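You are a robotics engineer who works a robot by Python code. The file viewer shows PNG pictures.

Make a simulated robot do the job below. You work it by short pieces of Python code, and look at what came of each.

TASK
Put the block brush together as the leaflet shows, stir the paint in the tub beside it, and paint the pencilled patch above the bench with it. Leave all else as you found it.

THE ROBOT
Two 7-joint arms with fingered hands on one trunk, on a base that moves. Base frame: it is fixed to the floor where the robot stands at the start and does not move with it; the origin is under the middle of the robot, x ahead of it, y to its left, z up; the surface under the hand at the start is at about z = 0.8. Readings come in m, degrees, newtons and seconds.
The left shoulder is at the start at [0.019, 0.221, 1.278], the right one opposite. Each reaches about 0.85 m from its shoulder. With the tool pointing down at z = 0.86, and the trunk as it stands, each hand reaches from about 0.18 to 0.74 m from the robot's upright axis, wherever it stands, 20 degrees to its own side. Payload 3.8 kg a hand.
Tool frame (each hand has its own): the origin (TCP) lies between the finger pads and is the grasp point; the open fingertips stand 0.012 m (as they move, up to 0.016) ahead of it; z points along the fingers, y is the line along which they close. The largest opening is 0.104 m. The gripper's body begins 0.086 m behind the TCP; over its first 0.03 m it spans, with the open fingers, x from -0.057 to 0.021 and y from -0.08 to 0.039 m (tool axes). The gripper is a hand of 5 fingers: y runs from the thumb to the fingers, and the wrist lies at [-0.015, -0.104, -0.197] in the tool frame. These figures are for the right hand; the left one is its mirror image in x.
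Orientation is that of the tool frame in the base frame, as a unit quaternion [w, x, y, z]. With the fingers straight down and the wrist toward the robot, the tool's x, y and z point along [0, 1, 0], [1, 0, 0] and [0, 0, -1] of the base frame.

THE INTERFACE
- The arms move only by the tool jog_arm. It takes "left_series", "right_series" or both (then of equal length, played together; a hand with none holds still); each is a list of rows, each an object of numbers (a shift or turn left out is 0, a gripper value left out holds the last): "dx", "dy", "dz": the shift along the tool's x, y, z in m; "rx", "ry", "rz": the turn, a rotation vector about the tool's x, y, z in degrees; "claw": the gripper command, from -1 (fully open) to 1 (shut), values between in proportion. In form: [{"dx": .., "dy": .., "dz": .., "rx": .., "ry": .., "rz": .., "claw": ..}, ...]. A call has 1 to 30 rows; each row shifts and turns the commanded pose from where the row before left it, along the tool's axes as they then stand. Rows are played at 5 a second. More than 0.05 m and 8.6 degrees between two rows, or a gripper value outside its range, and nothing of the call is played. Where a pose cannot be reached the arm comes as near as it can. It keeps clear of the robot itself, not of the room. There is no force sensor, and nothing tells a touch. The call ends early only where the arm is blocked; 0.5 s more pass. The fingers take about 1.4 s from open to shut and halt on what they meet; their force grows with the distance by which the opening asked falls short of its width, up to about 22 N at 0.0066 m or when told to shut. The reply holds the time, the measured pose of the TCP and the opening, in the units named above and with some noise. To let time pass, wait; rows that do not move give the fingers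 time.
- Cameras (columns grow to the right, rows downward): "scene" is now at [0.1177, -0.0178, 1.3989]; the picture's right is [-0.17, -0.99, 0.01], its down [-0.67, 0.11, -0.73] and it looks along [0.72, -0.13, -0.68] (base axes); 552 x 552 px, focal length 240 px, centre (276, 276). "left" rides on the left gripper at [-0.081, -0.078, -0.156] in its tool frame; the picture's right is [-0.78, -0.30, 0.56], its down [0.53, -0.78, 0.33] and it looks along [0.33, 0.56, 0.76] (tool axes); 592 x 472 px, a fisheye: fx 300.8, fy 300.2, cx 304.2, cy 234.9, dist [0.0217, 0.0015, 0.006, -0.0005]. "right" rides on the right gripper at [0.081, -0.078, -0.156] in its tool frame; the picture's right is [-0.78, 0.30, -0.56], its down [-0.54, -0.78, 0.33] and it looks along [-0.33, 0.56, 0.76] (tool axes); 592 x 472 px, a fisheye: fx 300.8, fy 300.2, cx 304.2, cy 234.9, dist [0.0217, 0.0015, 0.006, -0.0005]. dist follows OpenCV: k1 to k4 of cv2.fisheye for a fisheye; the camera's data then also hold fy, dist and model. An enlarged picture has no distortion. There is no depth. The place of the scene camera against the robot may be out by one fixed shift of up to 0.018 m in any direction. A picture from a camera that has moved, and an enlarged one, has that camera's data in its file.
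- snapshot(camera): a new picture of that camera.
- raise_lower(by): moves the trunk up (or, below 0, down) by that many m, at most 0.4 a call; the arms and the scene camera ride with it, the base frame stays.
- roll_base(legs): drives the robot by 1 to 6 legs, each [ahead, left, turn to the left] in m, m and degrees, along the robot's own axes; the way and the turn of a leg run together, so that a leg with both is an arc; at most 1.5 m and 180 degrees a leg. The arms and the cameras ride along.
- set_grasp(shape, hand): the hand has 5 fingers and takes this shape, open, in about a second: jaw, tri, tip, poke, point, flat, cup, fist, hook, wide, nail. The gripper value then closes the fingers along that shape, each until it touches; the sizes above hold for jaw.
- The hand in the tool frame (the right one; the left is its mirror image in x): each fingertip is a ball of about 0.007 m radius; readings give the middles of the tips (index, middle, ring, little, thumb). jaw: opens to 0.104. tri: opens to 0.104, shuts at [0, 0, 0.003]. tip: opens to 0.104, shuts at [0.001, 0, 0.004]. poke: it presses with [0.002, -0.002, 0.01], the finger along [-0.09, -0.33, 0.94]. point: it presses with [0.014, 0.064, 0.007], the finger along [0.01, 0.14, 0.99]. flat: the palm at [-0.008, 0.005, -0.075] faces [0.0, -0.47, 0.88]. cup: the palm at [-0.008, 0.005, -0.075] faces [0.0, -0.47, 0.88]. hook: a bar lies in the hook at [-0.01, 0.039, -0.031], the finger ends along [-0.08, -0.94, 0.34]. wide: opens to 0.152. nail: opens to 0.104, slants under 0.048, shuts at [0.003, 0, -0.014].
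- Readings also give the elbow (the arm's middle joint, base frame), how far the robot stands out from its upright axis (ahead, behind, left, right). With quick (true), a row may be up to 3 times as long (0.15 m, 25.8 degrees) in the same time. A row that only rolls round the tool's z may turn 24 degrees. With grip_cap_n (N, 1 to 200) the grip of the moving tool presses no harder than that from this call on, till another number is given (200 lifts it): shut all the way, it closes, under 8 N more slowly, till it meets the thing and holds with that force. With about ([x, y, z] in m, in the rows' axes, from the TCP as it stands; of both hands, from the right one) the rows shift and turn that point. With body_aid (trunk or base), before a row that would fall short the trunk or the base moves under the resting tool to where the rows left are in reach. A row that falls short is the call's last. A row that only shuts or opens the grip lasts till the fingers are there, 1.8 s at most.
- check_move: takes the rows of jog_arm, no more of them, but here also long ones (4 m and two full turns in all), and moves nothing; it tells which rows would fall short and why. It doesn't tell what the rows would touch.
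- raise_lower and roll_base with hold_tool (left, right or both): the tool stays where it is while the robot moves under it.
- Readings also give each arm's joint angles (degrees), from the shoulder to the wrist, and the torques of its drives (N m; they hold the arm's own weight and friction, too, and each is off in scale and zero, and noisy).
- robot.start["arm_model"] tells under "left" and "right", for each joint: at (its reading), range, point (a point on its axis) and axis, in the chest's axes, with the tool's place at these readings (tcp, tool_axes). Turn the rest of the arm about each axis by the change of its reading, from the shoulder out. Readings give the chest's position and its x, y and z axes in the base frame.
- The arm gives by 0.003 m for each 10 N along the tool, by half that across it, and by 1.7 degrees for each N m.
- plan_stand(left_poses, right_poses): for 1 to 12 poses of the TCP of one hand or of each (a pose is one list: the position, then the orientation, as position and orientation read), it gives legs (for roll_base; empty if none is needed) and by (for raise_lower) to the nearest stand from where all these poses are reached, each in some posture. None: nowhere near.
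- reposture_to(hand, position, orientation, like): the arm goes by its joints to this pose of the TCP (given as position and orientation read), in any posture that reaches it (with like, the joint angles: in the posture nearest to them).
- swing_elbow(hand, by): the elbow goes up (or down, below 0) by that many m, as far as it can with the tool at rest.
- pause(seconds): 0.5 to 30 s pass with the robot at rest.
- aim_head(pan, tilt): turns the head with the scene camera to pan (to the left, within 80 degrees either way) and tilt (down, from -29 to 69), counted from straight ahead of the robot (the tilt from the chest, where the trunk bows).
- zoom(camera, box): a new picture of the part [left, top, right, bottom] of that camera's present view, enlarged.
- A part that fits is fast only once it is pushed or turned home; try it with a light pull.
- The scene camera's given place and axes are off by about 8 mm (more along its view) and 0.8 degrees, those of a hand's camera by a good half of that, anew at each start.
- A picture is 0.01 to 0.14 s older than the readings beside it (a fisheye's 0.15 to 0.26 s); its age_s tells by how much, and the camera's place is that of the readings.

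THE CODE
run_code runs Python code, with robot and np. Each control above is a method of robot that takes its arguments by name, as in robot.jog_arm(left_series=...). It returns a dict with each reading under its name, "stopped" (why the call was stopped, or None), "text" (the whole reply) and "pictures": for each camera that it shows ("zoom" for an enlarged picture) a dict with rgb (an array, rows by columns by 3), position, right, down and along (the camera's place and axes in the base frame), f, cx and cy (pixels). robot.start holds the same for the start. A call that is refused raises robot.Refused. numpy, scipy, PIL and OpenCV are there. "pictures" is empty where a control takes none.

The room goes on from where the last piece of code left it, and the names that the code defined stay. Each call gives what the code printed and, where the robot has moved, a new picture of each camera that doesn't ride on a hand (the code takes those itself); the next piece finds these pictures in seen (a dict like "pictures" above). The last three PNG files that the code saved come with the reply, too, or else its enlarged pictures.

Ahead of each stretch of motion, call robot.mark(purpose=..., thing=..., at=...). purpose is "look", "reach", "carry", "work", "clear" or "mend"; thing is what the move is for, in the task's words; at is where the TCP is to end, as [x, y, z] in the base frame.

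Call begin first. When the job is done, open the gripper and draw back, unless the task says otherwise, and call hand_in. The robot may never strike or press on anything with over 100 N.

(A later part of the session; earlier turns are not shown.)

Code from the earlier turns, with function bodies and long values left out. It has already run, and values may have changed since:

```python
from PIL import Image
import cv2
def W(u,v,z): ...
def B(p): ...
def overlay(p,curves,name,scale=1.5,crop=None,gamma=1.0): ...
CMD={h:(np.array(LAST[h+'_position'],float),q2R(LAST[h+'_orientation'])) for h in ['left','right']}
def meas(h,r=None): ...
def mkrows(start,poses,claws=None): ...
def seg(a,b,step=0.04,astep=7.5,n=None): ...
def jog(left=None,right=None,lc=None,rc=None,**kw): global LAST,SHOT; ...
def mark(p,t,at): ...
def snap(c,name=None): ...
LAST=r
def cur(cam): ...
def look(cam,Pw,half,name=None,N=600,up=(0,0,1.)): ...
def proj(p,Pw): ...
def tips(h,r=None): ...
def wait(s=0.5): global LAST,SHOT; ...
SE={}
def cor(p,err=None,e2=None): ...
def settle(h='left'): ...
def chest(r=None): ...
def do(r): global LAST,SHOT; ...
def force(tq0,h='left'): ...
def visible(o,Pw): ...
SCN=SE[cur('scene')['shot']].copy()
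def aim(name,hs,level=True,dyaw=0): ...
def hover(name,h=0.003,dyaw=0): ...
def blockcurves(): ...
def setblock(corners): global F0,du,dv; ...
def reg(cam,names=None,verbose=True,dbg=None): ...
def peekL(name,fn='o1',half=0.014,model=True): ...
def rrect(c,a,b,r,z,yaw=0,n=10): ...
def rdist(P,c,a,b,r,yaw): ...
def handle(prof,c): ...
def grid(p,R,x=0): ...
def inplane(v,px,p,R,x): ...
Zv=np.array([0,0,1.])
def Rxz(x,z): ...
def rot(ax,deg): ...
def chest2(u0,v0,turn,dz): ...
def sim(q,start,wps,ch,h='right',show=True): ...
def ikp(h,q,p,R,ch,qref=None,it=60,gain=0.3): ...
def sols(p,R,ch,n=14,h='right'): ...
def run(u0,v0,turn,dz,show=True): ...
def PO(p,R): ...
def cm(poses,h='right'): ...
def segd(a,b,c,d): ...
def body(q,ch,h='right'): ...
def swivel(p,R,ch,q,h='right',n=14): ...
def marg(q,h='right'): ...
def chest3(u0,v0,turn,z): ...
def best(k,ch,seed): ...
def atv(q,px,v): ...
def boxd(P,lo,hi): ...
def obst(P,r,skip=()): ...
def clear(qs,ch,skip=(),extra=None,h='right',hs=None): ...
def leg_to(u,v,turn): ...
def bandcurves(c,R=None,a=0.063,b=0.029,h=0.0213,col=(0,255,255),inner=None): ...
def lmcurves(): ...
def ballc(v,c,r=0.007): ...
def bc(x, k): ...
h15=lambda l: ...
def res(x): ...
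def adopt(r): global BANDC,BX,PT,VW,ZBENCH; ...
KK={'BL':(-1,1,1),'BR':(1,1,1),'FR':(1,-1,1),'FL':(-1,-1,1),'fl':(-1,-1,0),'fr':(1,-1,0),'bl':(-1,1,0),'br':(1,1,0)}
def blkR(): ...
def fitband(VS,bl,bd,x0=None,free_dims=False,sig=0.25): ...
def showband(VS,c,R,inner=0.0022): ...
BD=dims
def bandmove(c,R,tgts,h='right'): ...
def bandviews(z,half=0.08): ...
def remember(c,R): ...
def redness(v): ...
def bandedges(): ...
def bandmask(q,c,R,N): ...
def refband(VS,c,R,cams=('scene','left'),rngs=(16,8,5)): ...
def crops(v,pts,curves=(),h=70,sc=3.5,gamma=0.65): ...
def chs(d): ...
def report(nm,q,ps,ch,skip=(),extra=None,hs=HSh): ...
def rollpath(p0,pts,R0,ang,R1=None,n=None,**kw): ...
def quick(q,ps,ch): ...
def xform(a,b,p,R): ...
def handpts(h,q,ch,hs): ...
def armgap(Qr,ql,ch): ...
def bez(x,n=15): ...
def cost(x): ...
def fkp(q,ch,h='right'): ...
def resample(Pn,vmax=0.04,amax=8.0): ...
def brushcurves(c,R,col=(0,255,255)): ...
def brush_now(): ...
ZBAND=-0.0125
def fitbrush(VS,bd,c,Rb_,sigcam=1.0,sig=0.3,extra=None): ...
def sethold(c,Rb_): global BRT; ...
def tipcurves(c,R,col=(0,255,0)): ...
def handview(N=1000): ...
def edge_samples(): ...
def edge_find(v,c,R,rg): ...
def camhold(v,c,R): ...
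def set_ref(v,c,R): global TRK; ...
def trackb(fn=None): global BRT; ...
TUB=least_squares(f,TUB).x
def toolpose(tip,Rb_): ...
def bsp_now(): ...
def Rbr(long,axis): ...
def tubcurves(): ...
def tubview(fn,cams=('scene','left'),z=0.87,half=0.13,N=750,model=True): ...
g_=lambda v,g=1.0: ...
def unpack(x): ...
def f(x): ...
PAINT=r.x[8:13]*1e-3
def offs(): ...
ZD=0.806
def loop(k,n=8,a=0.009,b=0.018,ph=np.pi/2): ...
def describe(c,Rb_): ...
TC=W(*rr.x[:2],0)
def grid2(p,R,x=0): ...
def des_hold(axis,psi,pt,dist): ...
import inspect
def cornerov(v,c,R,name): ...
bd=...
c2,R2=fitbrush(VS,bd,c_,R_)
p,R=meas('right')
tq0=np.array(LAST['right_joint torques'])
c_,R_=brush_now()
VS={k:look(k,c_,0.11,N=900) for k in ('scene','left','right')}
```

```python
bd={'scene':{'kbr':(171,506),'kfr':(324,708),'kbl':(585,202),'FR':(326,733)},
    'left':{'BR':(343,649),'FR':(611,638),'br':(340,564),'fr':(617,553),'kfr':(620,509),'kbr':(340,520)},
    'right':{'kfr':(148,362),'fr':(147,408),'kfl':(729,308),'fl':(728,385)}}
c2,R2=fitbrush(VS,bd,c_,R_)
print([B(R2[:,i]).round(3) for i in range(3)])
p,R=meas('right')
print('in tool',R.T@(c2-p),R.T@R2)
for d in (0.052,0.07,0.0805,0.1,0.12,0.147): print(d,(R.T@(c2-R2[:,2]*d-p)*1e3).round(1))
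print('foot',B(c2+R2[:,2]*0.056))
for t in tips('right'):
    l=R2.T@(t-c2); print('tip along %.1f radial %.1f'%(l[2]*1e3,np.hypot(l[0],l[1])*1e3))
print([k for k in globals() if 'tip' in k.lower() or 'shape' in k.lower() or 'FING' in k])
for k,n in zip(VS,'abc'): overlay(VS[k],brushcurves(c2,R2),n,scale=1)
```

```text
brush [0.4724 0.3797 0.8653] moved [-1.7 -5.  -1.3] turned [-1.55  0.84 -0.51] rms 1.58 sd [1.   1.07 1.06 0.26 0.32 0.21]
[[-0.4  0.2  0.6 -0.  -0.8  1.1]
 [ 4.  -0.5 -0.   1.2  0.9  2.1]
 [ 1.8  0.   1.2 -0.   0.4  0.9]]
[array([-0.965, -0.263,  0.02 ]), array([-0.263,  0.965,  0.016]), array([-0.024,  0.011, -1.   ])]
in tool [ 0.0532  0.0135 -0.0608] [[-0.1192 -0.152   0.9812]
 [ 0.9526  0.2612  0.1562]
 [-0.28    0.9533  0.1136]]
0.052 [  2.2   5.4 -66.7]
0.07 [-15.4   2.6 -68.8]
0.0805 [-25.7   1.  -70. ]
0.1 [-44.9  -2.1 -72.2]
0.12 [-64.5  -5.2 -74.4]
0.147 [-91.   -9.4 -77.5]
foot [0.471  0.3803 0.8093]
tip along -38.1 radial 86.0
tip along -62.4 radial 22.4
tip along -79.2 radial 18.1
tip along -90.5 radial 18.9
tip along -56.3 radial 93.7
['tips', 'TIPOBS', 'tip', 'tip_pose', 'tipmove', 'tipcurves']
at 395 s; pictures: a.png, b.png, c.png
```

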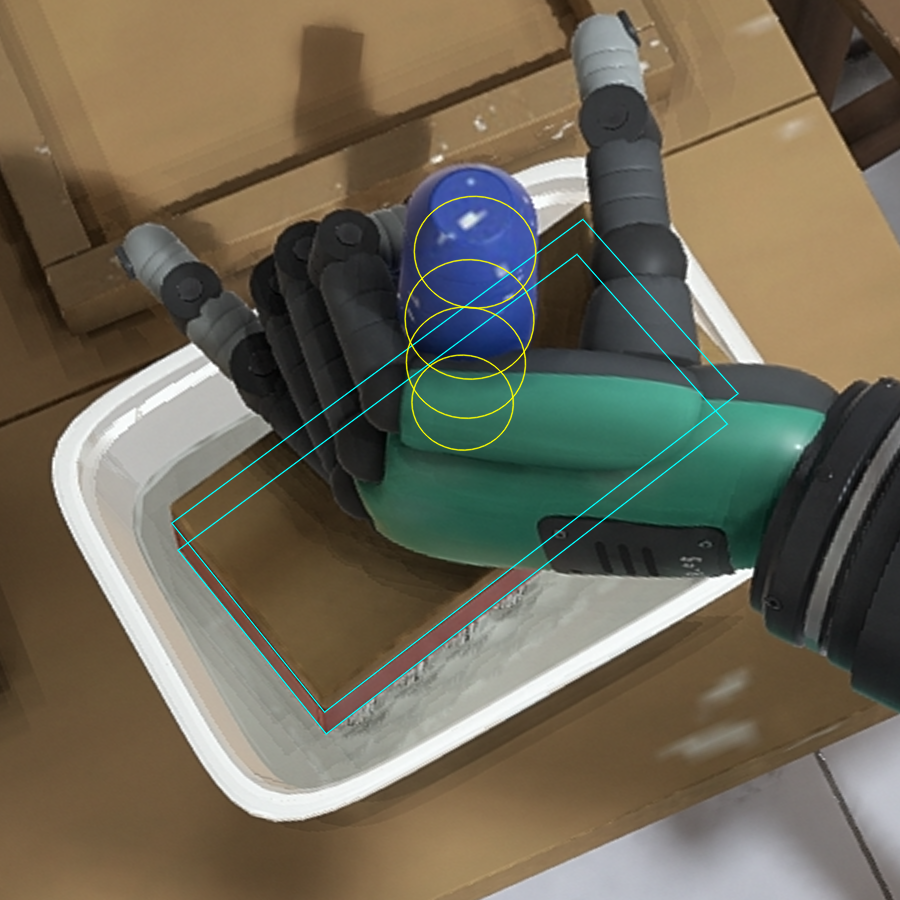

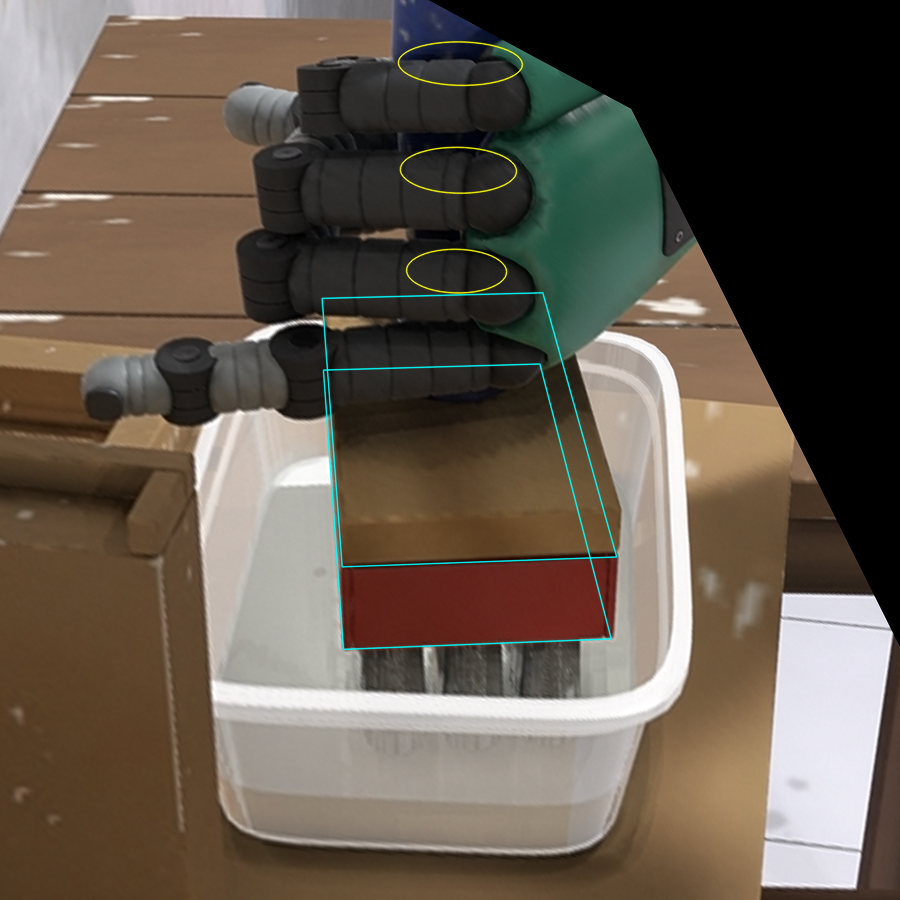

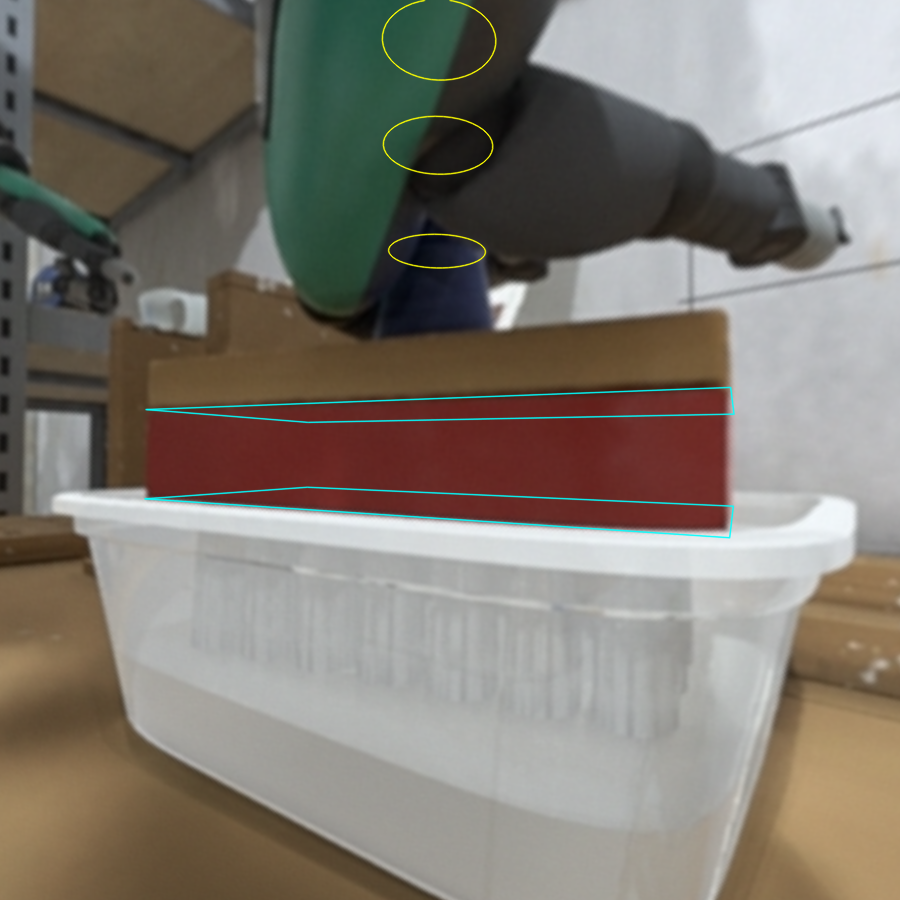

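```python
sethold(c2,R2)
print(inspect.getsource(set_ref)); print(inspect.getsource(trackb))
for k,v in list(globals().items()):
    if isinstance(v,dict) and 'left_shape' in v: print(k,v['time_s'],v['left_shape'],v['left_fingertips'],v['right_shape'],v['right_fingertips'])
print(TUB,PAINT,B(TC),ZD)
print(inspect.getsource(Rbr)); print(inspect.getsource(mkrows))
```

```text
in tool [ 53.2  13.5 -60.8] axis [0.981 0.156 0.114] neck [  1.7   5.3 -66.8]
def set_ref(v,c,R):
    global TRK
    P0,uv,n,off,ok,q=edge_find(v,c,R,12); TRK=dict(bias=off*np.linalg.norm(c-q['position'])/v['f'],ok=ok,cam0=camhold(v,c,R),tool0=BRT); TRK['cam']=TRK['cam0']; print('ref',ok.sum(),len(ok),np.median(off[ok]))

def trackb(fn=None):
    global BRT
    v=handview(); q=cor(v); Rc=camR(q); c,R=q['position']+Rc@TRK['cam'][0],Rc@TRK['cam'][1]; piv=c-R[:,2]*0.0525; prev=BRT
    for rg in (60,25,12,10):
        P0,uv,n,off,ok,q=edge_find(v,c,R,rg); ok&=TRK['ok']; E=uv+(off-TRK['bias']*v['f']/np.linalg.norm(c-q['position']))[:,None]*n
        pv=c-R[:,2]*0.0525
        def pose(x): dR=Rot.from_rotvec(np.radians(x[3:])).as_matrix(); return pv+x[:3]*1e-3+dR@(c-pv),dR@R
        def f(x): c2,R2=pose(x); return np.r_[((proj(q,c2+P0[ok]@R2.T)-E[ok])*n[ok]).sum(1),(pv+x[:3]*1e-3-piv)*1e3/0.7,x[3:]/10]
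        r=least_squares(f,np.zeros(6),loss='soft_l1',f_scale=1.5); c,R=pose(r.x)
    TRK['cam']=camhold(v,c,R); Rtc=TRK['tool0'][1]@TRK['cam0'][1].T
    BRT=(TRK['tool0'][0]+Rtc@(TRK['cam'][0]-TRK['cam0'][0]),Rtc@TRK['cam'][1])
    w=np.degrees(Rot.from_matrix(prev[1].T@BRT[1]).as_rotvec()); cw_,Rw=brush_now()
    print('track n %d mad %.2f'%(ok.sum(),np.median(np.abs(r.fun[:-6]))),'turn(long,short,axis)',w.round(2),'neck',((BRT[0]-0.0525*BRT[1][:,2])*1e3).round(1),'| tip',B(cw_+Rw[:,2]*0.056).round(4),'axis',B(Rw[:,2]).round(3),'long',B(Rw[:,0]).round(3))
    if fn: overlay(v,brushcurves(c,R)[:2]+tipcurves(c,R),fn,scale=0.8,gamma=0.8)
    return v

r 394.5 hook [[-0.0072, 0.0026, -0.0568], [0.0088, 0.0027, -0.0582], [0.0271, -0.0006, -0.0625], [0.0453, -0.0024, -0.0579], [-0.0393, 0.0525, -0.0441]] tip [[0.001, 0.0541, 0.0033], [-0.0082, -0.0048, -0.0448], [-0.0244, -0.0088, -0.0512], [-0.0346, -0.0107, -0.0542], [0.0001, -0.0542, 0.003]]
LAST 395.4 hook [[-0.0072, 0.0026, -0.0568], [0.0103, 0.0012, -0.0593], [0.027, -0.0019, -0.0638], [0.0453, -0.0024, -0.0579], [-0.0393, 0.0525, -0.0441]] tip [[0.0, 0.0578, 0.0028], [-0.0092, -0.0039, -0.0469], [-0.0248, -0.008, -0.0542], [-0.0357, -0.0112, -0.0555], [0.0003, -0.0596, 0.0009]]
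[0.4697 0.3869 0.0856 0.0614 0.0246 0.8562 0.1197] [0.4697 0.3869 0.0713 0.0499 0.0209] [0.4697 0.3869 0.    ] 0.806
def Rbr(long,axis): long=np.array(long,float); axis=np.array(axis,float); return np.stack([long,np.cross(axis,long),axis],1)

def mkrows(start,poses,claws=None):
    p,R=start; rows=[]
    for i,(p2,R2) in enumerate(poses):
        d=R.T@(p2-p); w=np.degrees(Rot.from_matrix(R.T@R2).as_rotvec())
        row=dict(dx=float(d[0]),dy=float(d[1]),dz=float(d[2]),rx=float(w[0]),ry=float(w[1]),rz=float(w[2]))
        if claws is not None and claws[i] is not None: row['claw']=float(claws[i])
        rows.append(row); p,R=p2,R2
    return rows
at 395 s; pictures: none, as the robot has not moved
```

```python
ref0=look('right',brush_now()[0],0.10,N=700); refraw=snap('right')
YT=6.9; RBT=Rbr(rot(Zv,YT)@W(-1,0,0) if False else rot(Zv,YT)@(W(-1,0,0)-W(0,0,0)),[0,0,-1.])
print([B(RBT[:,i]).round(3) for i in range(3)])
ZD=0.8112
def loop(k,n=8,a=0.008,b=0.016,ph=-np.pi/2):
    t=ph+2*np.pi*k/n; return toolpose(TC+rot(Zv,YT)@W(a*np.cos(t),b*np.sin(t),0)+[0,0,ZD],RBT)
tgt=toolpose(TC+W(0.001,-0.005,ZD+0.001),RBT)
print(B(tgt[0]),B(CMD['right'][0]))
ps=seg(CMD['right'],tgt,n=6)
print(cm(ps))
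q0=np.array(LAST['right_joint angles'])
report('a',q0,ps+[loop(k) for k in range(9)],chest(),skip=('head',))
```

```text
[array([-0.993, -0.12 ,  0.   ]), array([-0.12 ,  0.993,  0.   ]), array([ 0.,  0., -1.])]
[0.4866 0.4468 0.9156] [0.4792 0.4454 0.9133]
every row is in reach
right fingertips at the last pose, as now bent (base frame): [[0.586, -0.231, 0.906], [0.552, -0.3, 0.93], [0.547, -0.303, 0.948], [0.546, -0.304, 0.959], [0.61, -0.345, 0.925]]
a      15 [-38.  31. -16. 109.  18.  16. -96.] err 0.000 marg 28 body 0.265 dq 2 {'bench': 0.037, 'tub': 0.018, 'frame': 0.074}
at 395 s; pictures: scene, 1305_zoom.png
```

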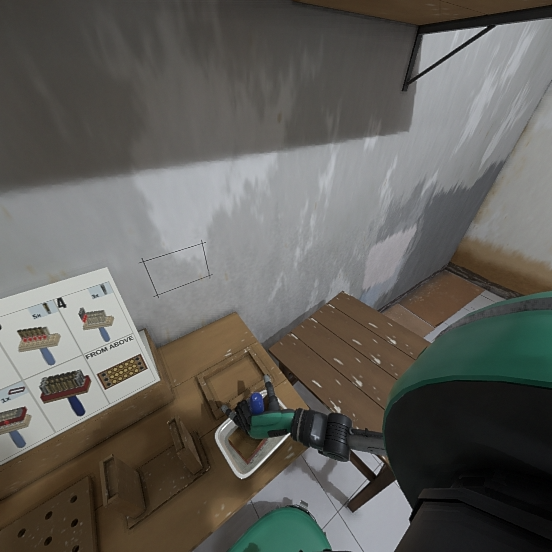

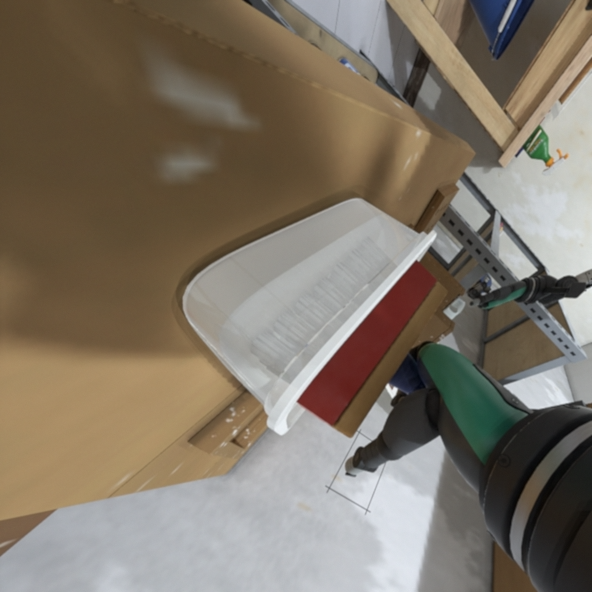

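```python
set_ref(handview(),*brush_now())
p0=(CMD['right'][0]+[0,0,0.0025],CMD['right'][1])
ps=[p0]+seg(p0,tgt,n=6)
mark('mend','brush',tgt[0])
r=jog(right=ps,rc=[1]*len(ps))
settle('right'); print(LAST['right_fingertips'],force(tq0,'right'))
v=trackb('c')
now=snap('right')
Image.fromarray(np.concatenate([refraw['rgb'],now['rgb']],1)).save('a.png')
vs=tubview('b')
```

```text
ref 41 92 0.6336292463234932
right at [0.4877 0.4483 0.914 ] err mm [ 1.1418  1.4772 -1.6381] deg [-0.02  0.18 -0.27] w 0.0758 t 397.4
settled [0.4878 0.4482 0.9139] err [ 1.1978  1.3473 -1.7381] [-0.02  0.18 -0.27] w 0.0198 tips [0.0008, 0.0211, 0.0055] [0.0022, -0.0053, -0.0033] q [-35.8, 31.2, -16.1, 107.7, 18.0, 15.4, -95.5]
[[0.0008, 0.0211, 0.0055], [-0.0097, -0.0034, -0.0496], [-0.0242, -0.0093, -0.0544], [-0.0349, -0.0111, -0.0558], [0.0022, -0.0053, -0.0033]] [-2.719  -0.7863  1.7145]
track n 40 mad 0.35 turn(long,short,axis) [-0.29  2.1  -1.49] neck [ -0.6   7.3 -65.3] | tip [0.4653 0.3854 0.8125] axis [-0.04  -0.    -0.999] long [-0.989 -0.141  0.04 ]
at 404 s; pictures: scene, c.png, a.png, b.png
```

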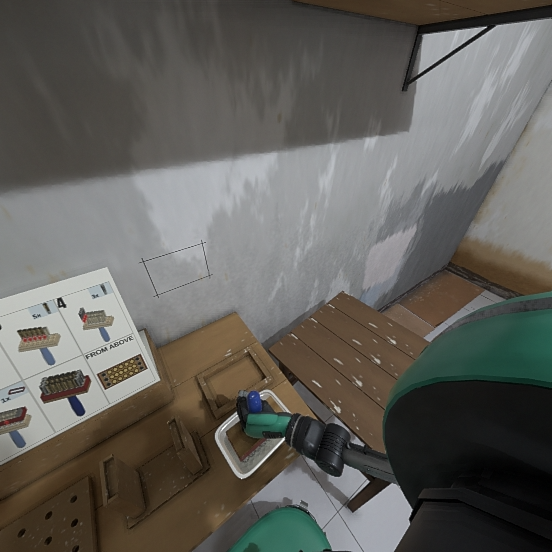

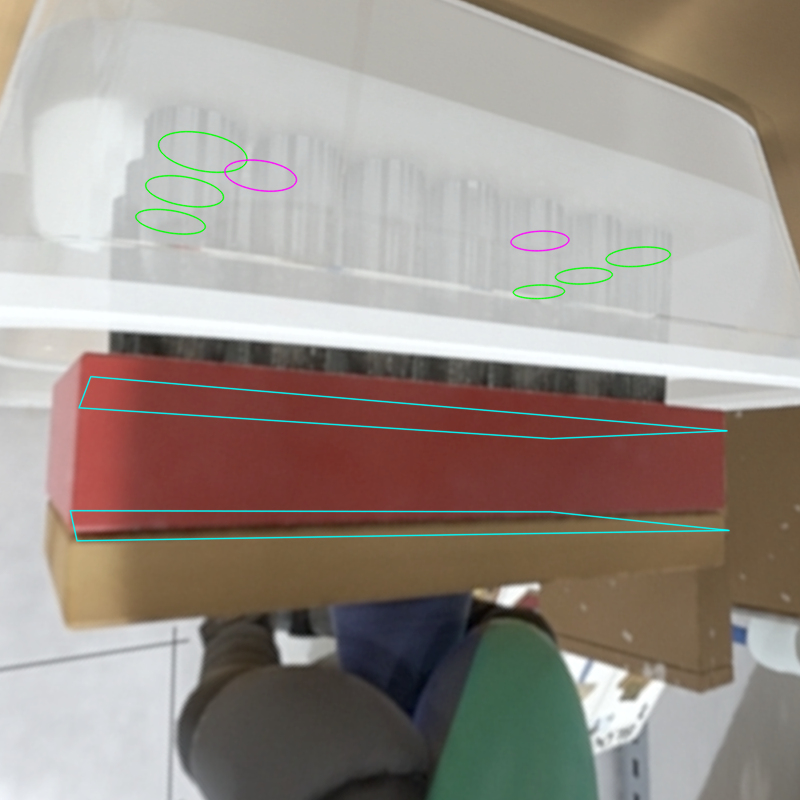

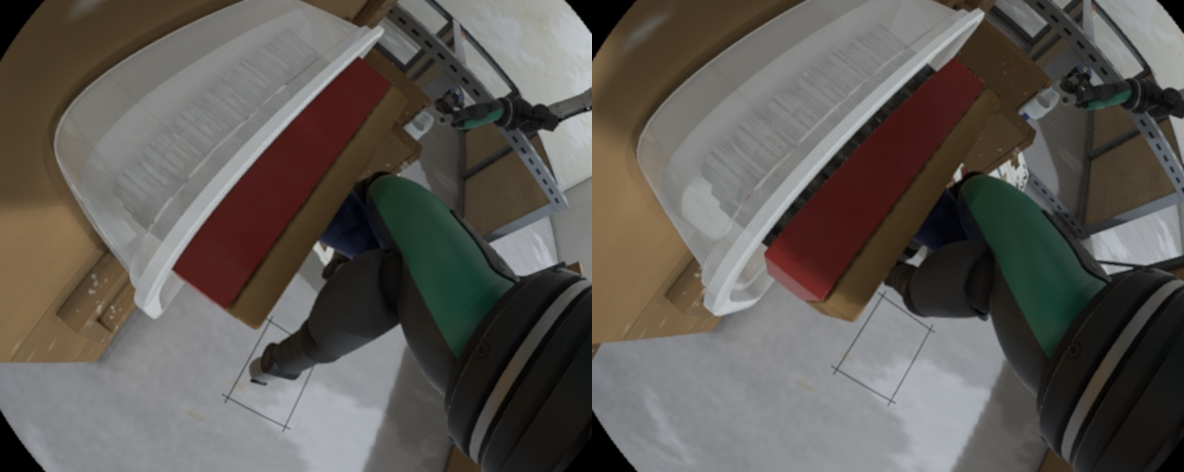

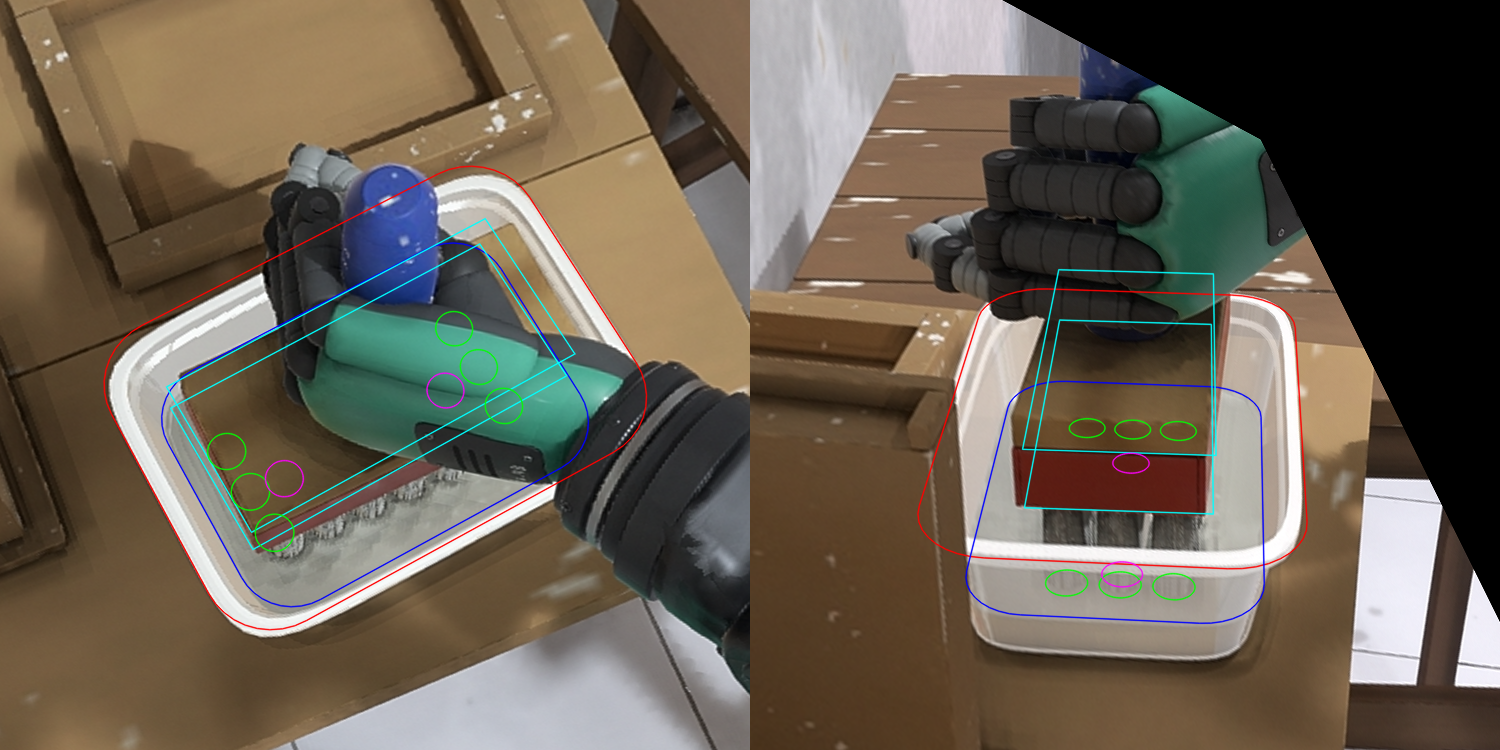

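```python
wait(); print(LAST['right_fingertips'],LAST['right_gripper_width'],LAST['time_s'],LAST['left_fingertips'])
SE[cur('scene')['shot']]=SCN.copy()
c_,R_=brush_now()
VS={k:look(k,c_,0.09,N=900) for k in ('scene','left','right')}
for k,n in zip(VS,'abc'): cornerov(VS[k],c_,R_,n)
```

```text
[[0.0, 0.018, 0.0029], [-0.0087, -0.004, -0.0513], [-0.0239, -0.0095, -0.0553], [-0.0349, -0.0108, -0.0568], [0.0023, 0.0109, -0.0026]] 0.0103 406.3 [[-0.0072, 0.0026, -0.0568], [0.011, -0.0025, -0.0683], [0.0266, -0.0041, -0.0701], [0.0453, -0.0024, -0.0579], [-0.0393, 0.0525, -0.0441]]
at 410 s; pictures: scene, a.png, b.png, c.png
```

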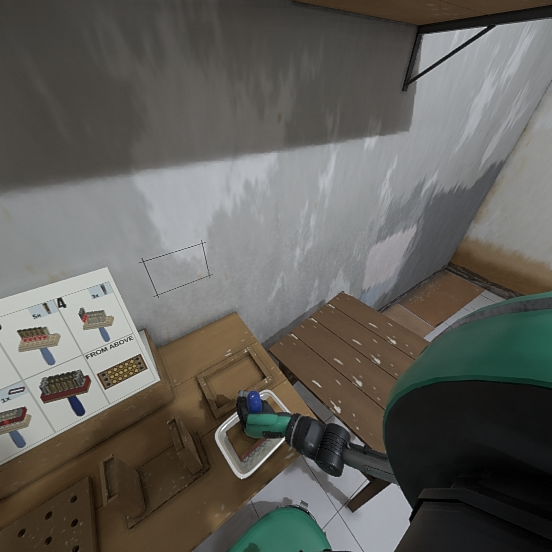

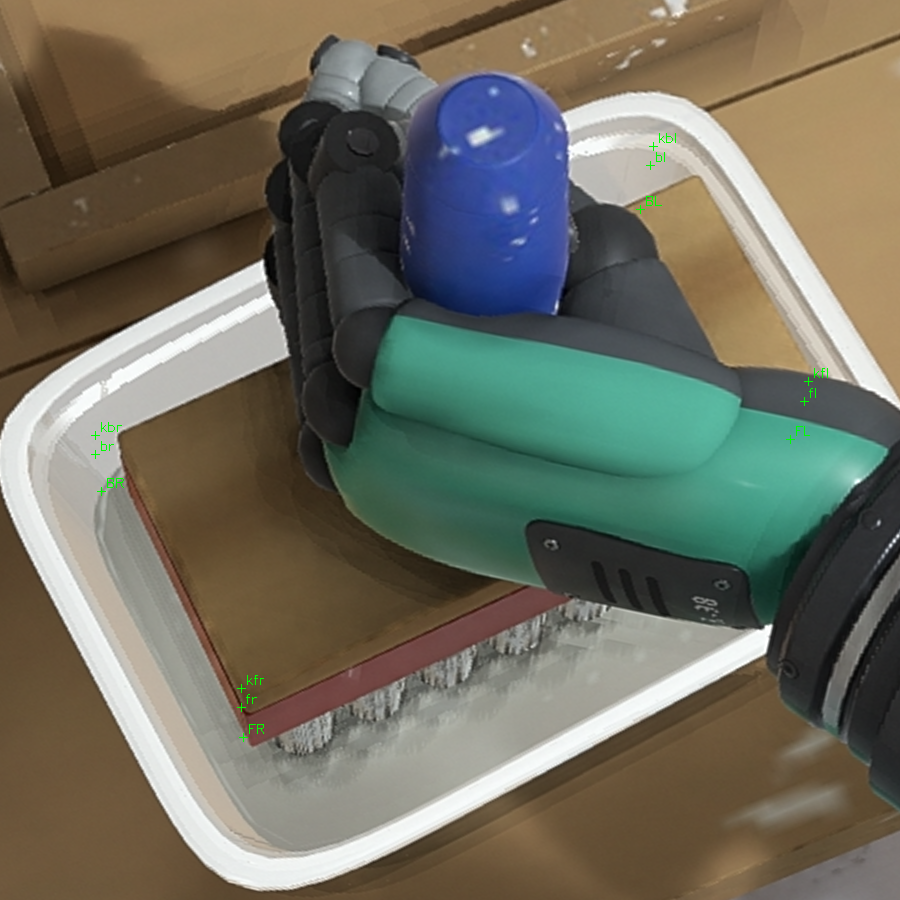

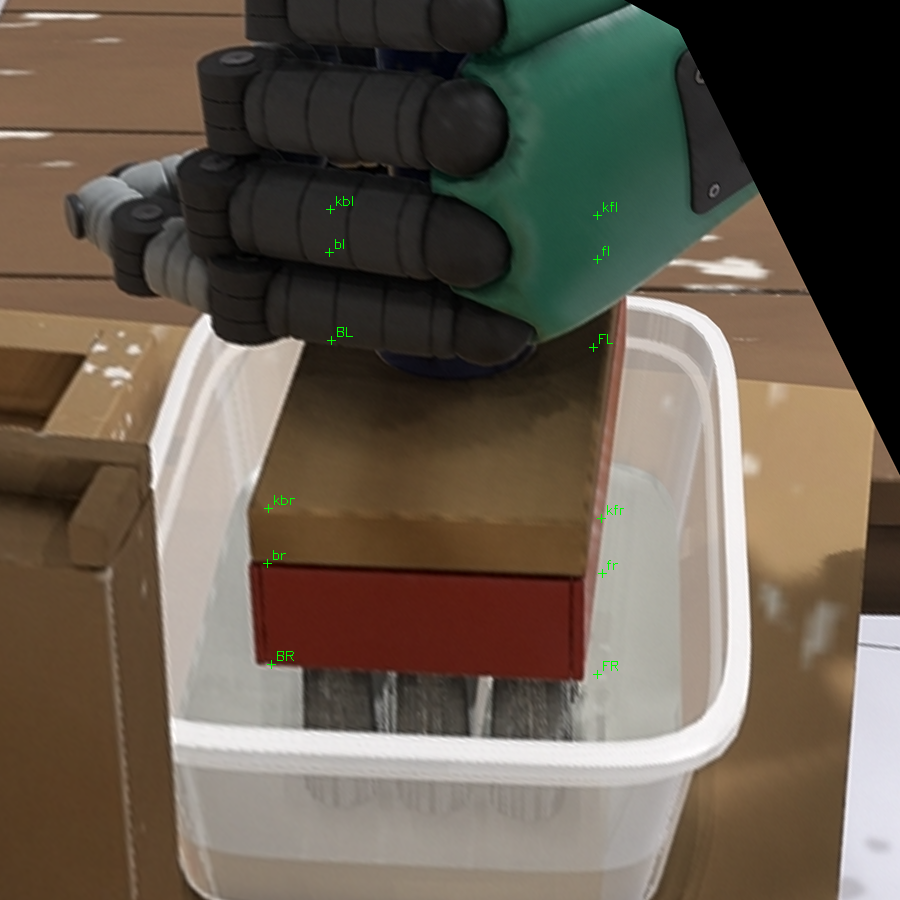

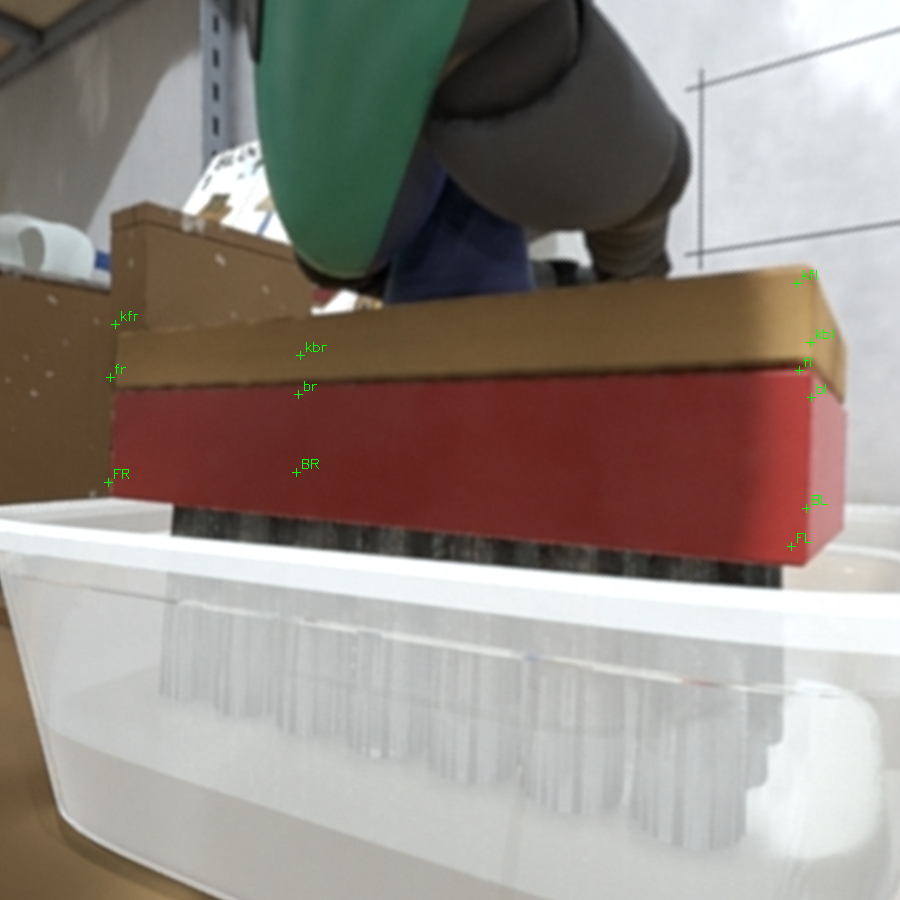

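```python
bd={'scene':{'kbr':(117,436),'kfr':(246,716),'kbl':(699,175),'FR':(252,746)},
    'left':{'BR':(256,663),'FR':(585,680),'br':(249,562),'fr':(587,577),'kfr':(584,524),'kbr':(248,510)},
    'right':{'kfr':(116,332),'fr':(113,391),'FR':(110,497),'kfl':(810,264),'fl':(811,370),'FL':(806,567),'BL':(846,529),'bl':(848,405),'kbl':(848,343)}}
c2,R2=fitbrush(VS,bd,c_,R_)
print([B(R2[:,i]).round(3) for i in range(3)])
p,R=meas('right')
print('in tool',R.T@(c2-p),R.T@R2)
for d in (0.052,0.07,0.0805,0.1,0.12,0.147): print(d,(R.T@(c2-R2[:,2]*d-p)*1e3).round(1))
print('foot',B(c2+R2[:,2]*0.056))
for t in tips('right'):
    l=R2.T@(t-c2); print('tip along %.1f radial %.1f'%(l[2]*1e3,np.hypot(l[0],l[1])*1e3))
for k,n in zip(VS,'abc'): overlay(VS[k],brushcurves(c2,R2)+tipcurves(c2,R2)+tubcurves(),n,scale=1)
```

```text
brush [0.4697 0.3797 0.8686] moved [ 2.1 -5.8  0.1] turned [-1.33 -1.11 -4.15] rms 1.96 sd [1.14 1.24 1.31 0.22 0.21 0.17]
[[-0.2  0.4  0.9 -0.7  0.4  3.8]
 [ 4.  -1.  -0.4  2.3  1.5  2.2]
 [ 3.3 -0.4  1.7  2.2  1.8 -0.4]]
[array([-0.997, -0.068,  0.023]), array([-0.069,  0.997, -0.019]), array([-0.021, -0.021, -1.   ])]
in tool [ 0.0515  0.0144 -0.0649] [[-0.1455 -0.1273  0.9811]
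 [ 0.9606  0.2193  0.1709]
 [-0.2369  0.9673  0.0903]]
0.052 [  0.5   5.5 -69.6]
0.07 [-17.2   2.4 -71.2]
0.0805 [-27.5   0.6 -72.2]
0.1 [-46.6  -2.7 -73.9]
0.12 [-66.2  -6.1 -75.8]
0.147 [-92.7 -10.7 -78.2]
foot [0.4685 0.3785 0.8126]
tip along -43.8 radial 73.1
tip along -61.0 radial 20.7
tip along -77.2 radial 19.7
tip along -88.4 radial 19.0
tip along -43.3 radial 66.7
at 410 s; pictures: a.png, b.png, c.png
```

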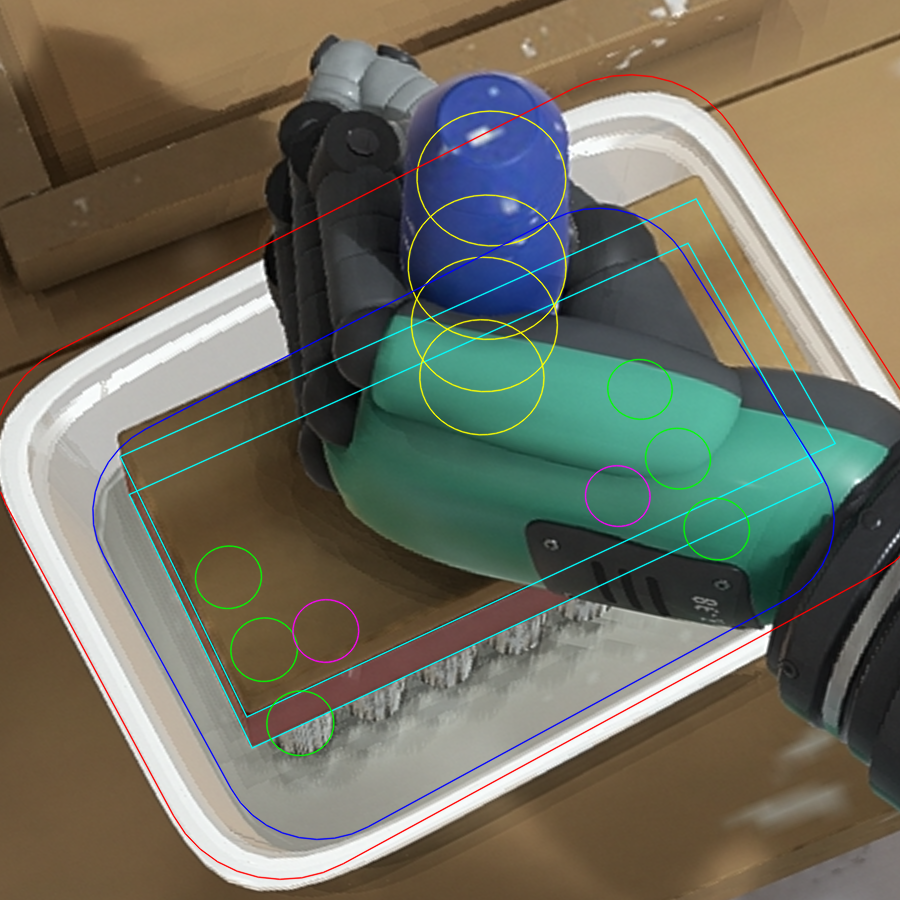

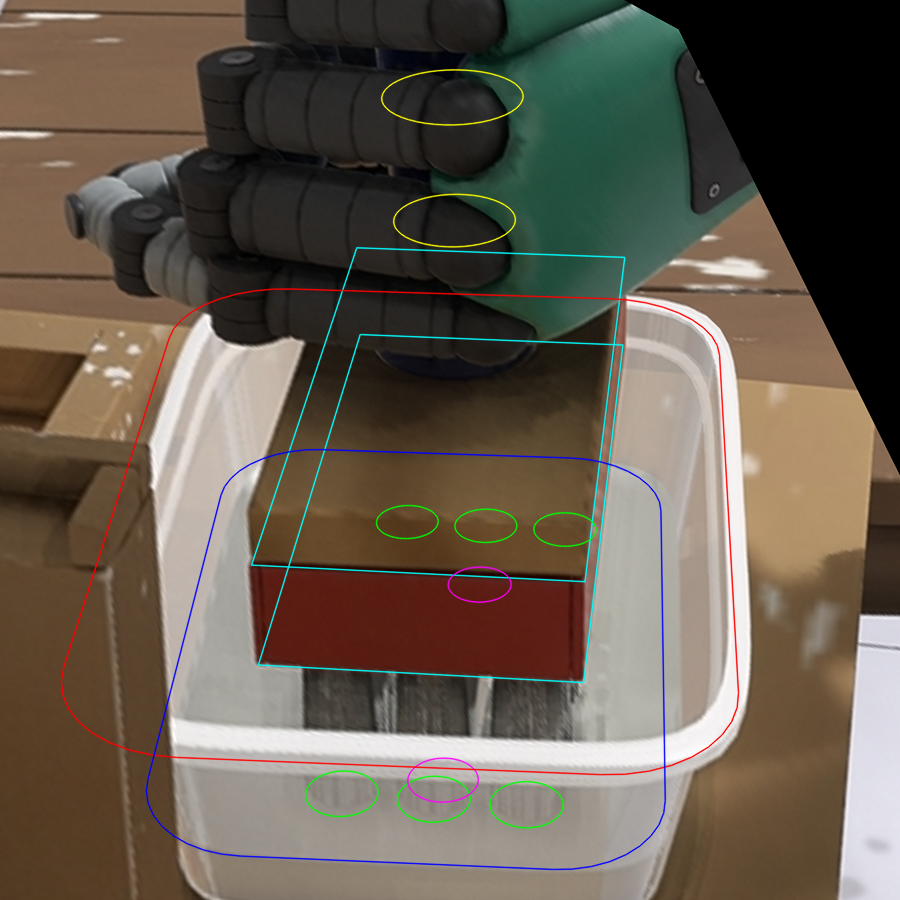

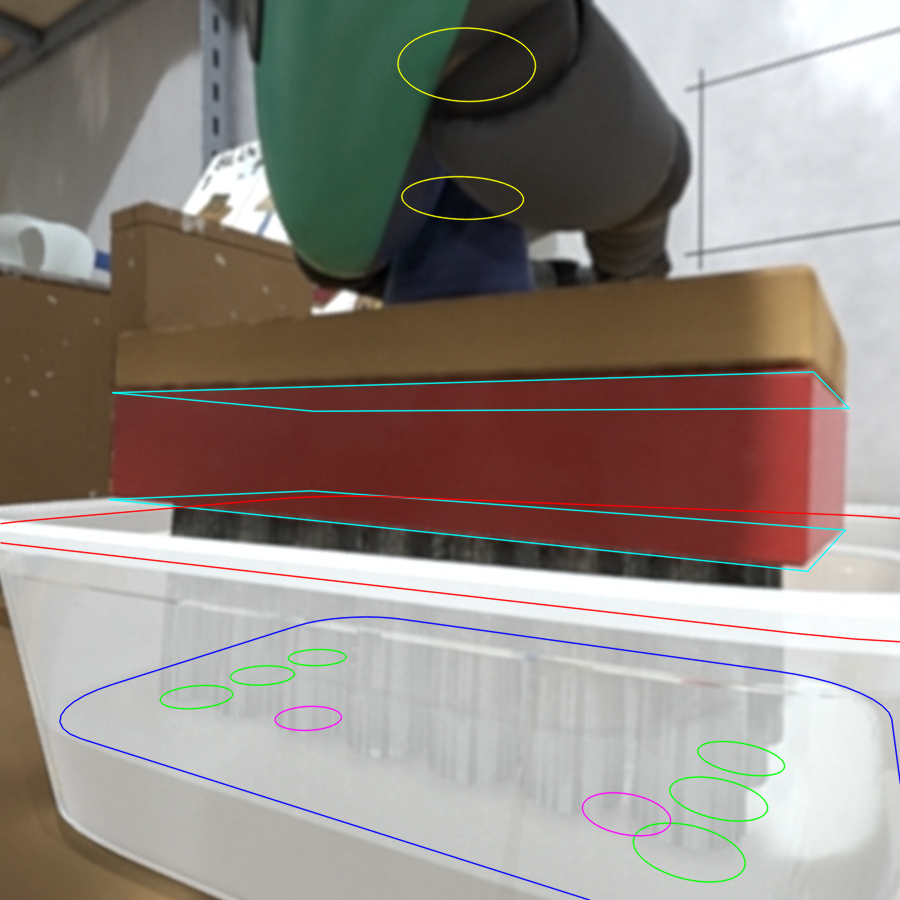

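```python
c3,R3=fitbrush(VS,bd,c_,R_,sigcam=0.15,sig=0.8)
print([B(R3[:,i]).round(3) for i in range(3)],'foot',B(c3+R3[:,2]*0.056))
print('in tool',R.T@(c3-p))
ims=[overlay(VS[k],brushcurves(c3,R3)[:2]+tipcurves(c3,R3)+tubcurves(),n,scale=1) for k,n in zip(VS,'abc')]
print(LAST['time_s'])
```

```text
brush [0.472  0.3815 0.8659] moved [ 4.4 -3.9 -2.5] turned [-1.55 -1.15 -4.55] rms 1.49 sd [0.44 0.35 0.28 0.35 0.4  0.31]
[[-0.  -0.1  0.1  0.4  0.   0.1]
 [ 0.2  0.1 -0.1  0.1  0.3  0.7]
 [-0.  -0.   0.1  0.  -0.  -0. ]]
[array([-0.998, -0.062,  0.022]), array([-0.062,  0.998, -0.023]), array([-0.021, -0.025, -0.999])] foot [0.4708 0.3801 0.8099]
in tool [ 0.0542  0.0128 -0.0624]
406.3
at 410 s; pictures: a.png, b.png, c.png
```

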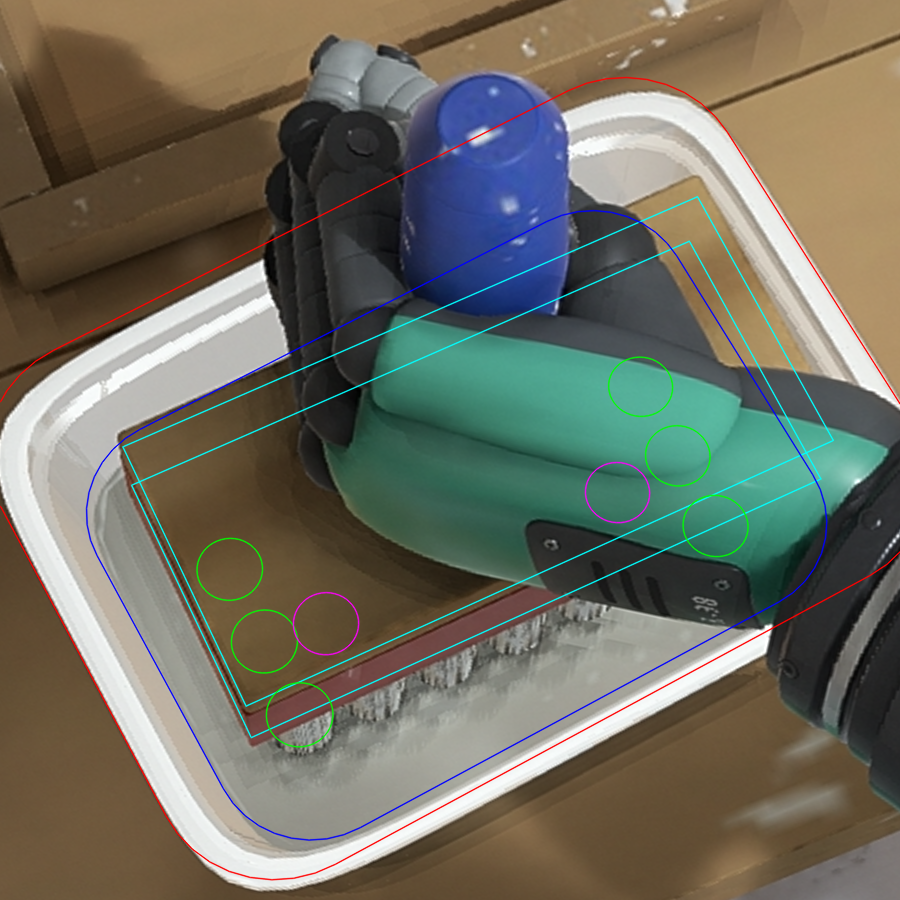

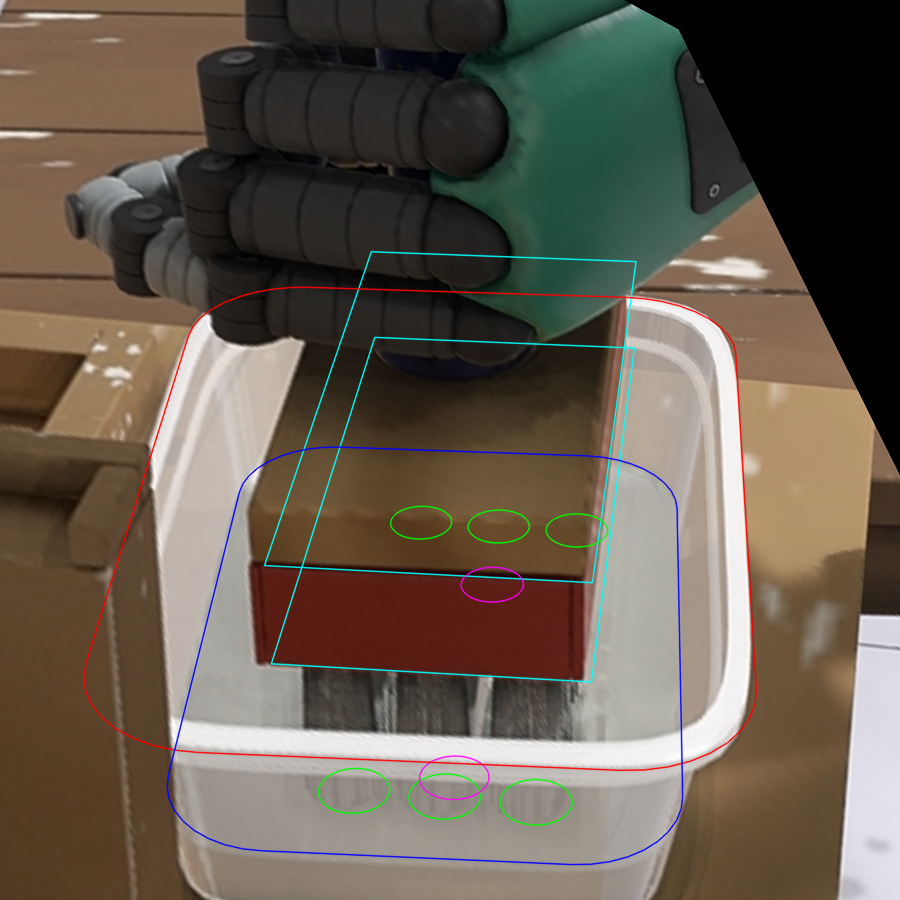

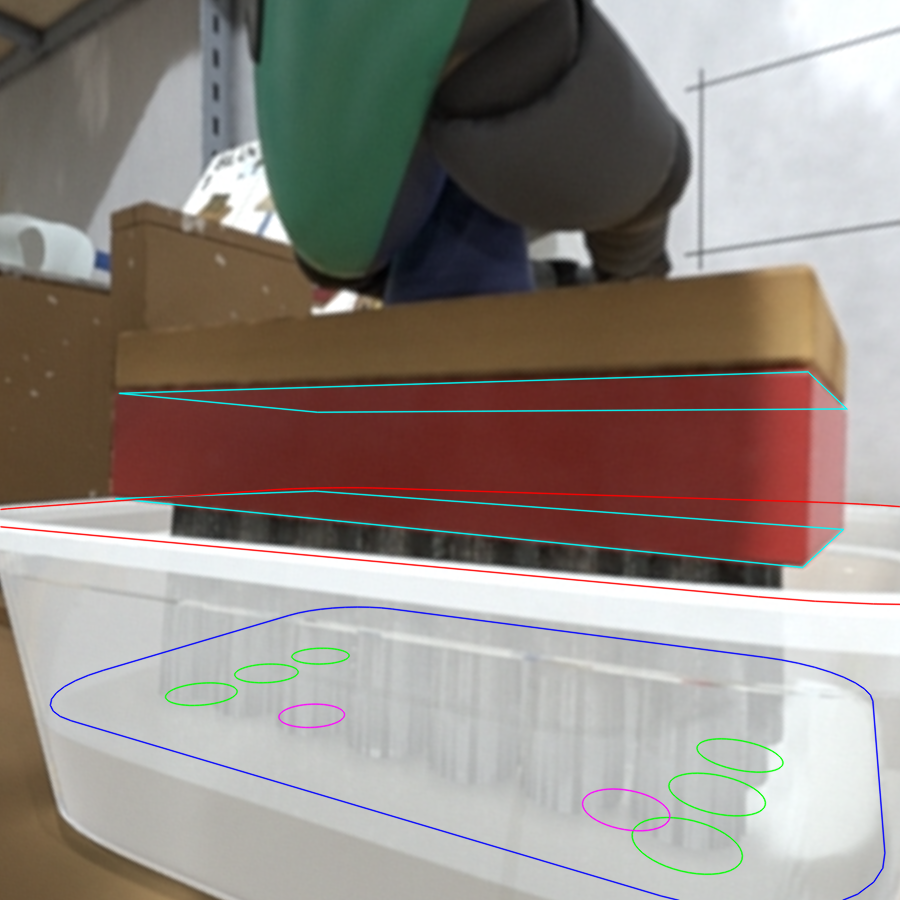

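```python
sethold(c3,R3)
set_ref(handview(),c3,R3); refraw=snap('right')
ZD=0.8112; TCc=TC+W(-0.001,-0.003,0)-W(0,0,0)
print(B(TCc))
def loop(k,n=8,a=0.0075,b=0.016,ph=-np.pi/2):
    t=ph+2*np.pi*k/n; return toolpose(TCc+rot(Zv,YT)@W(a*np.cos(t),b*np.sin(t),0)+[0,0,ZD],RBT)
ps=seg(CMD['right'],loop(0),n=2)+[loop(k) for k in range(1,25)]
print(cm(ps)[:60])
mark('work','paint in the tub',ps[-1][0])
r=jog(right=ps)
settle('right'); print(LAST['right_fingertips'],force(tq0,'right'))
v=trackb()
now=snap('right')
Image.fromarray(np.concatenate([refraw['rgb'],now['rgb']],1)).save('a.png')
vs=tubview('b',z=0.83,half=0.11)
tubview('c',z=0.83,half=0.11,model=False);
```

```text
in tool [ 54.2  12.8 -62.4] axis [0.982 0.17  0.087] neck [  2.6   3.9 -67. ]
ref 86 92 1.874276305403801
[0.4687 0.3839 0.    ]
every row is in reach
right fingertips at the last pose, as 
right at [0.4811 0.4357 0.9168] err mm [-0.4125  1.5054 -0.3401] deg [ 0.32 -0.01 -0.2 ] w 0.0103 t 419.7
settled [0.4811 0.4357 0.9168] err [-0.4125  1.5054 -0.3401] [ 0.35  0.06 -0.29] w 0.0103 tips [0.0009, 0.017, 0.0033] [0.0023, 0.0109, -0.0026] q [-36.7, 34.5, -18.0, 107.9, 19.3, 18.8, -97.8]
[[0.0009, 0.017, 0.0033], [-0.0087, -0.004, -0.0513], [-0.0239, -0.0095, -0.0553], [-0.0349, -0.0108, -0.0568], [0.0023, 0.0109, -0.0026]] [-2.0888 -1.8161  1.7771]
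track n 74 mad 1.44 turn(long,short,axis) [ 5.03  1.02 -6.26] neck [  4.   10.7 -56.5] | tip [0.4642 0.3714 0.8075] axis [-0.004 -0.083 -0.997] long [-0.975 -0.222  0.022]
at 428 s; pictures: scene, a.png, b.png, c.png
```

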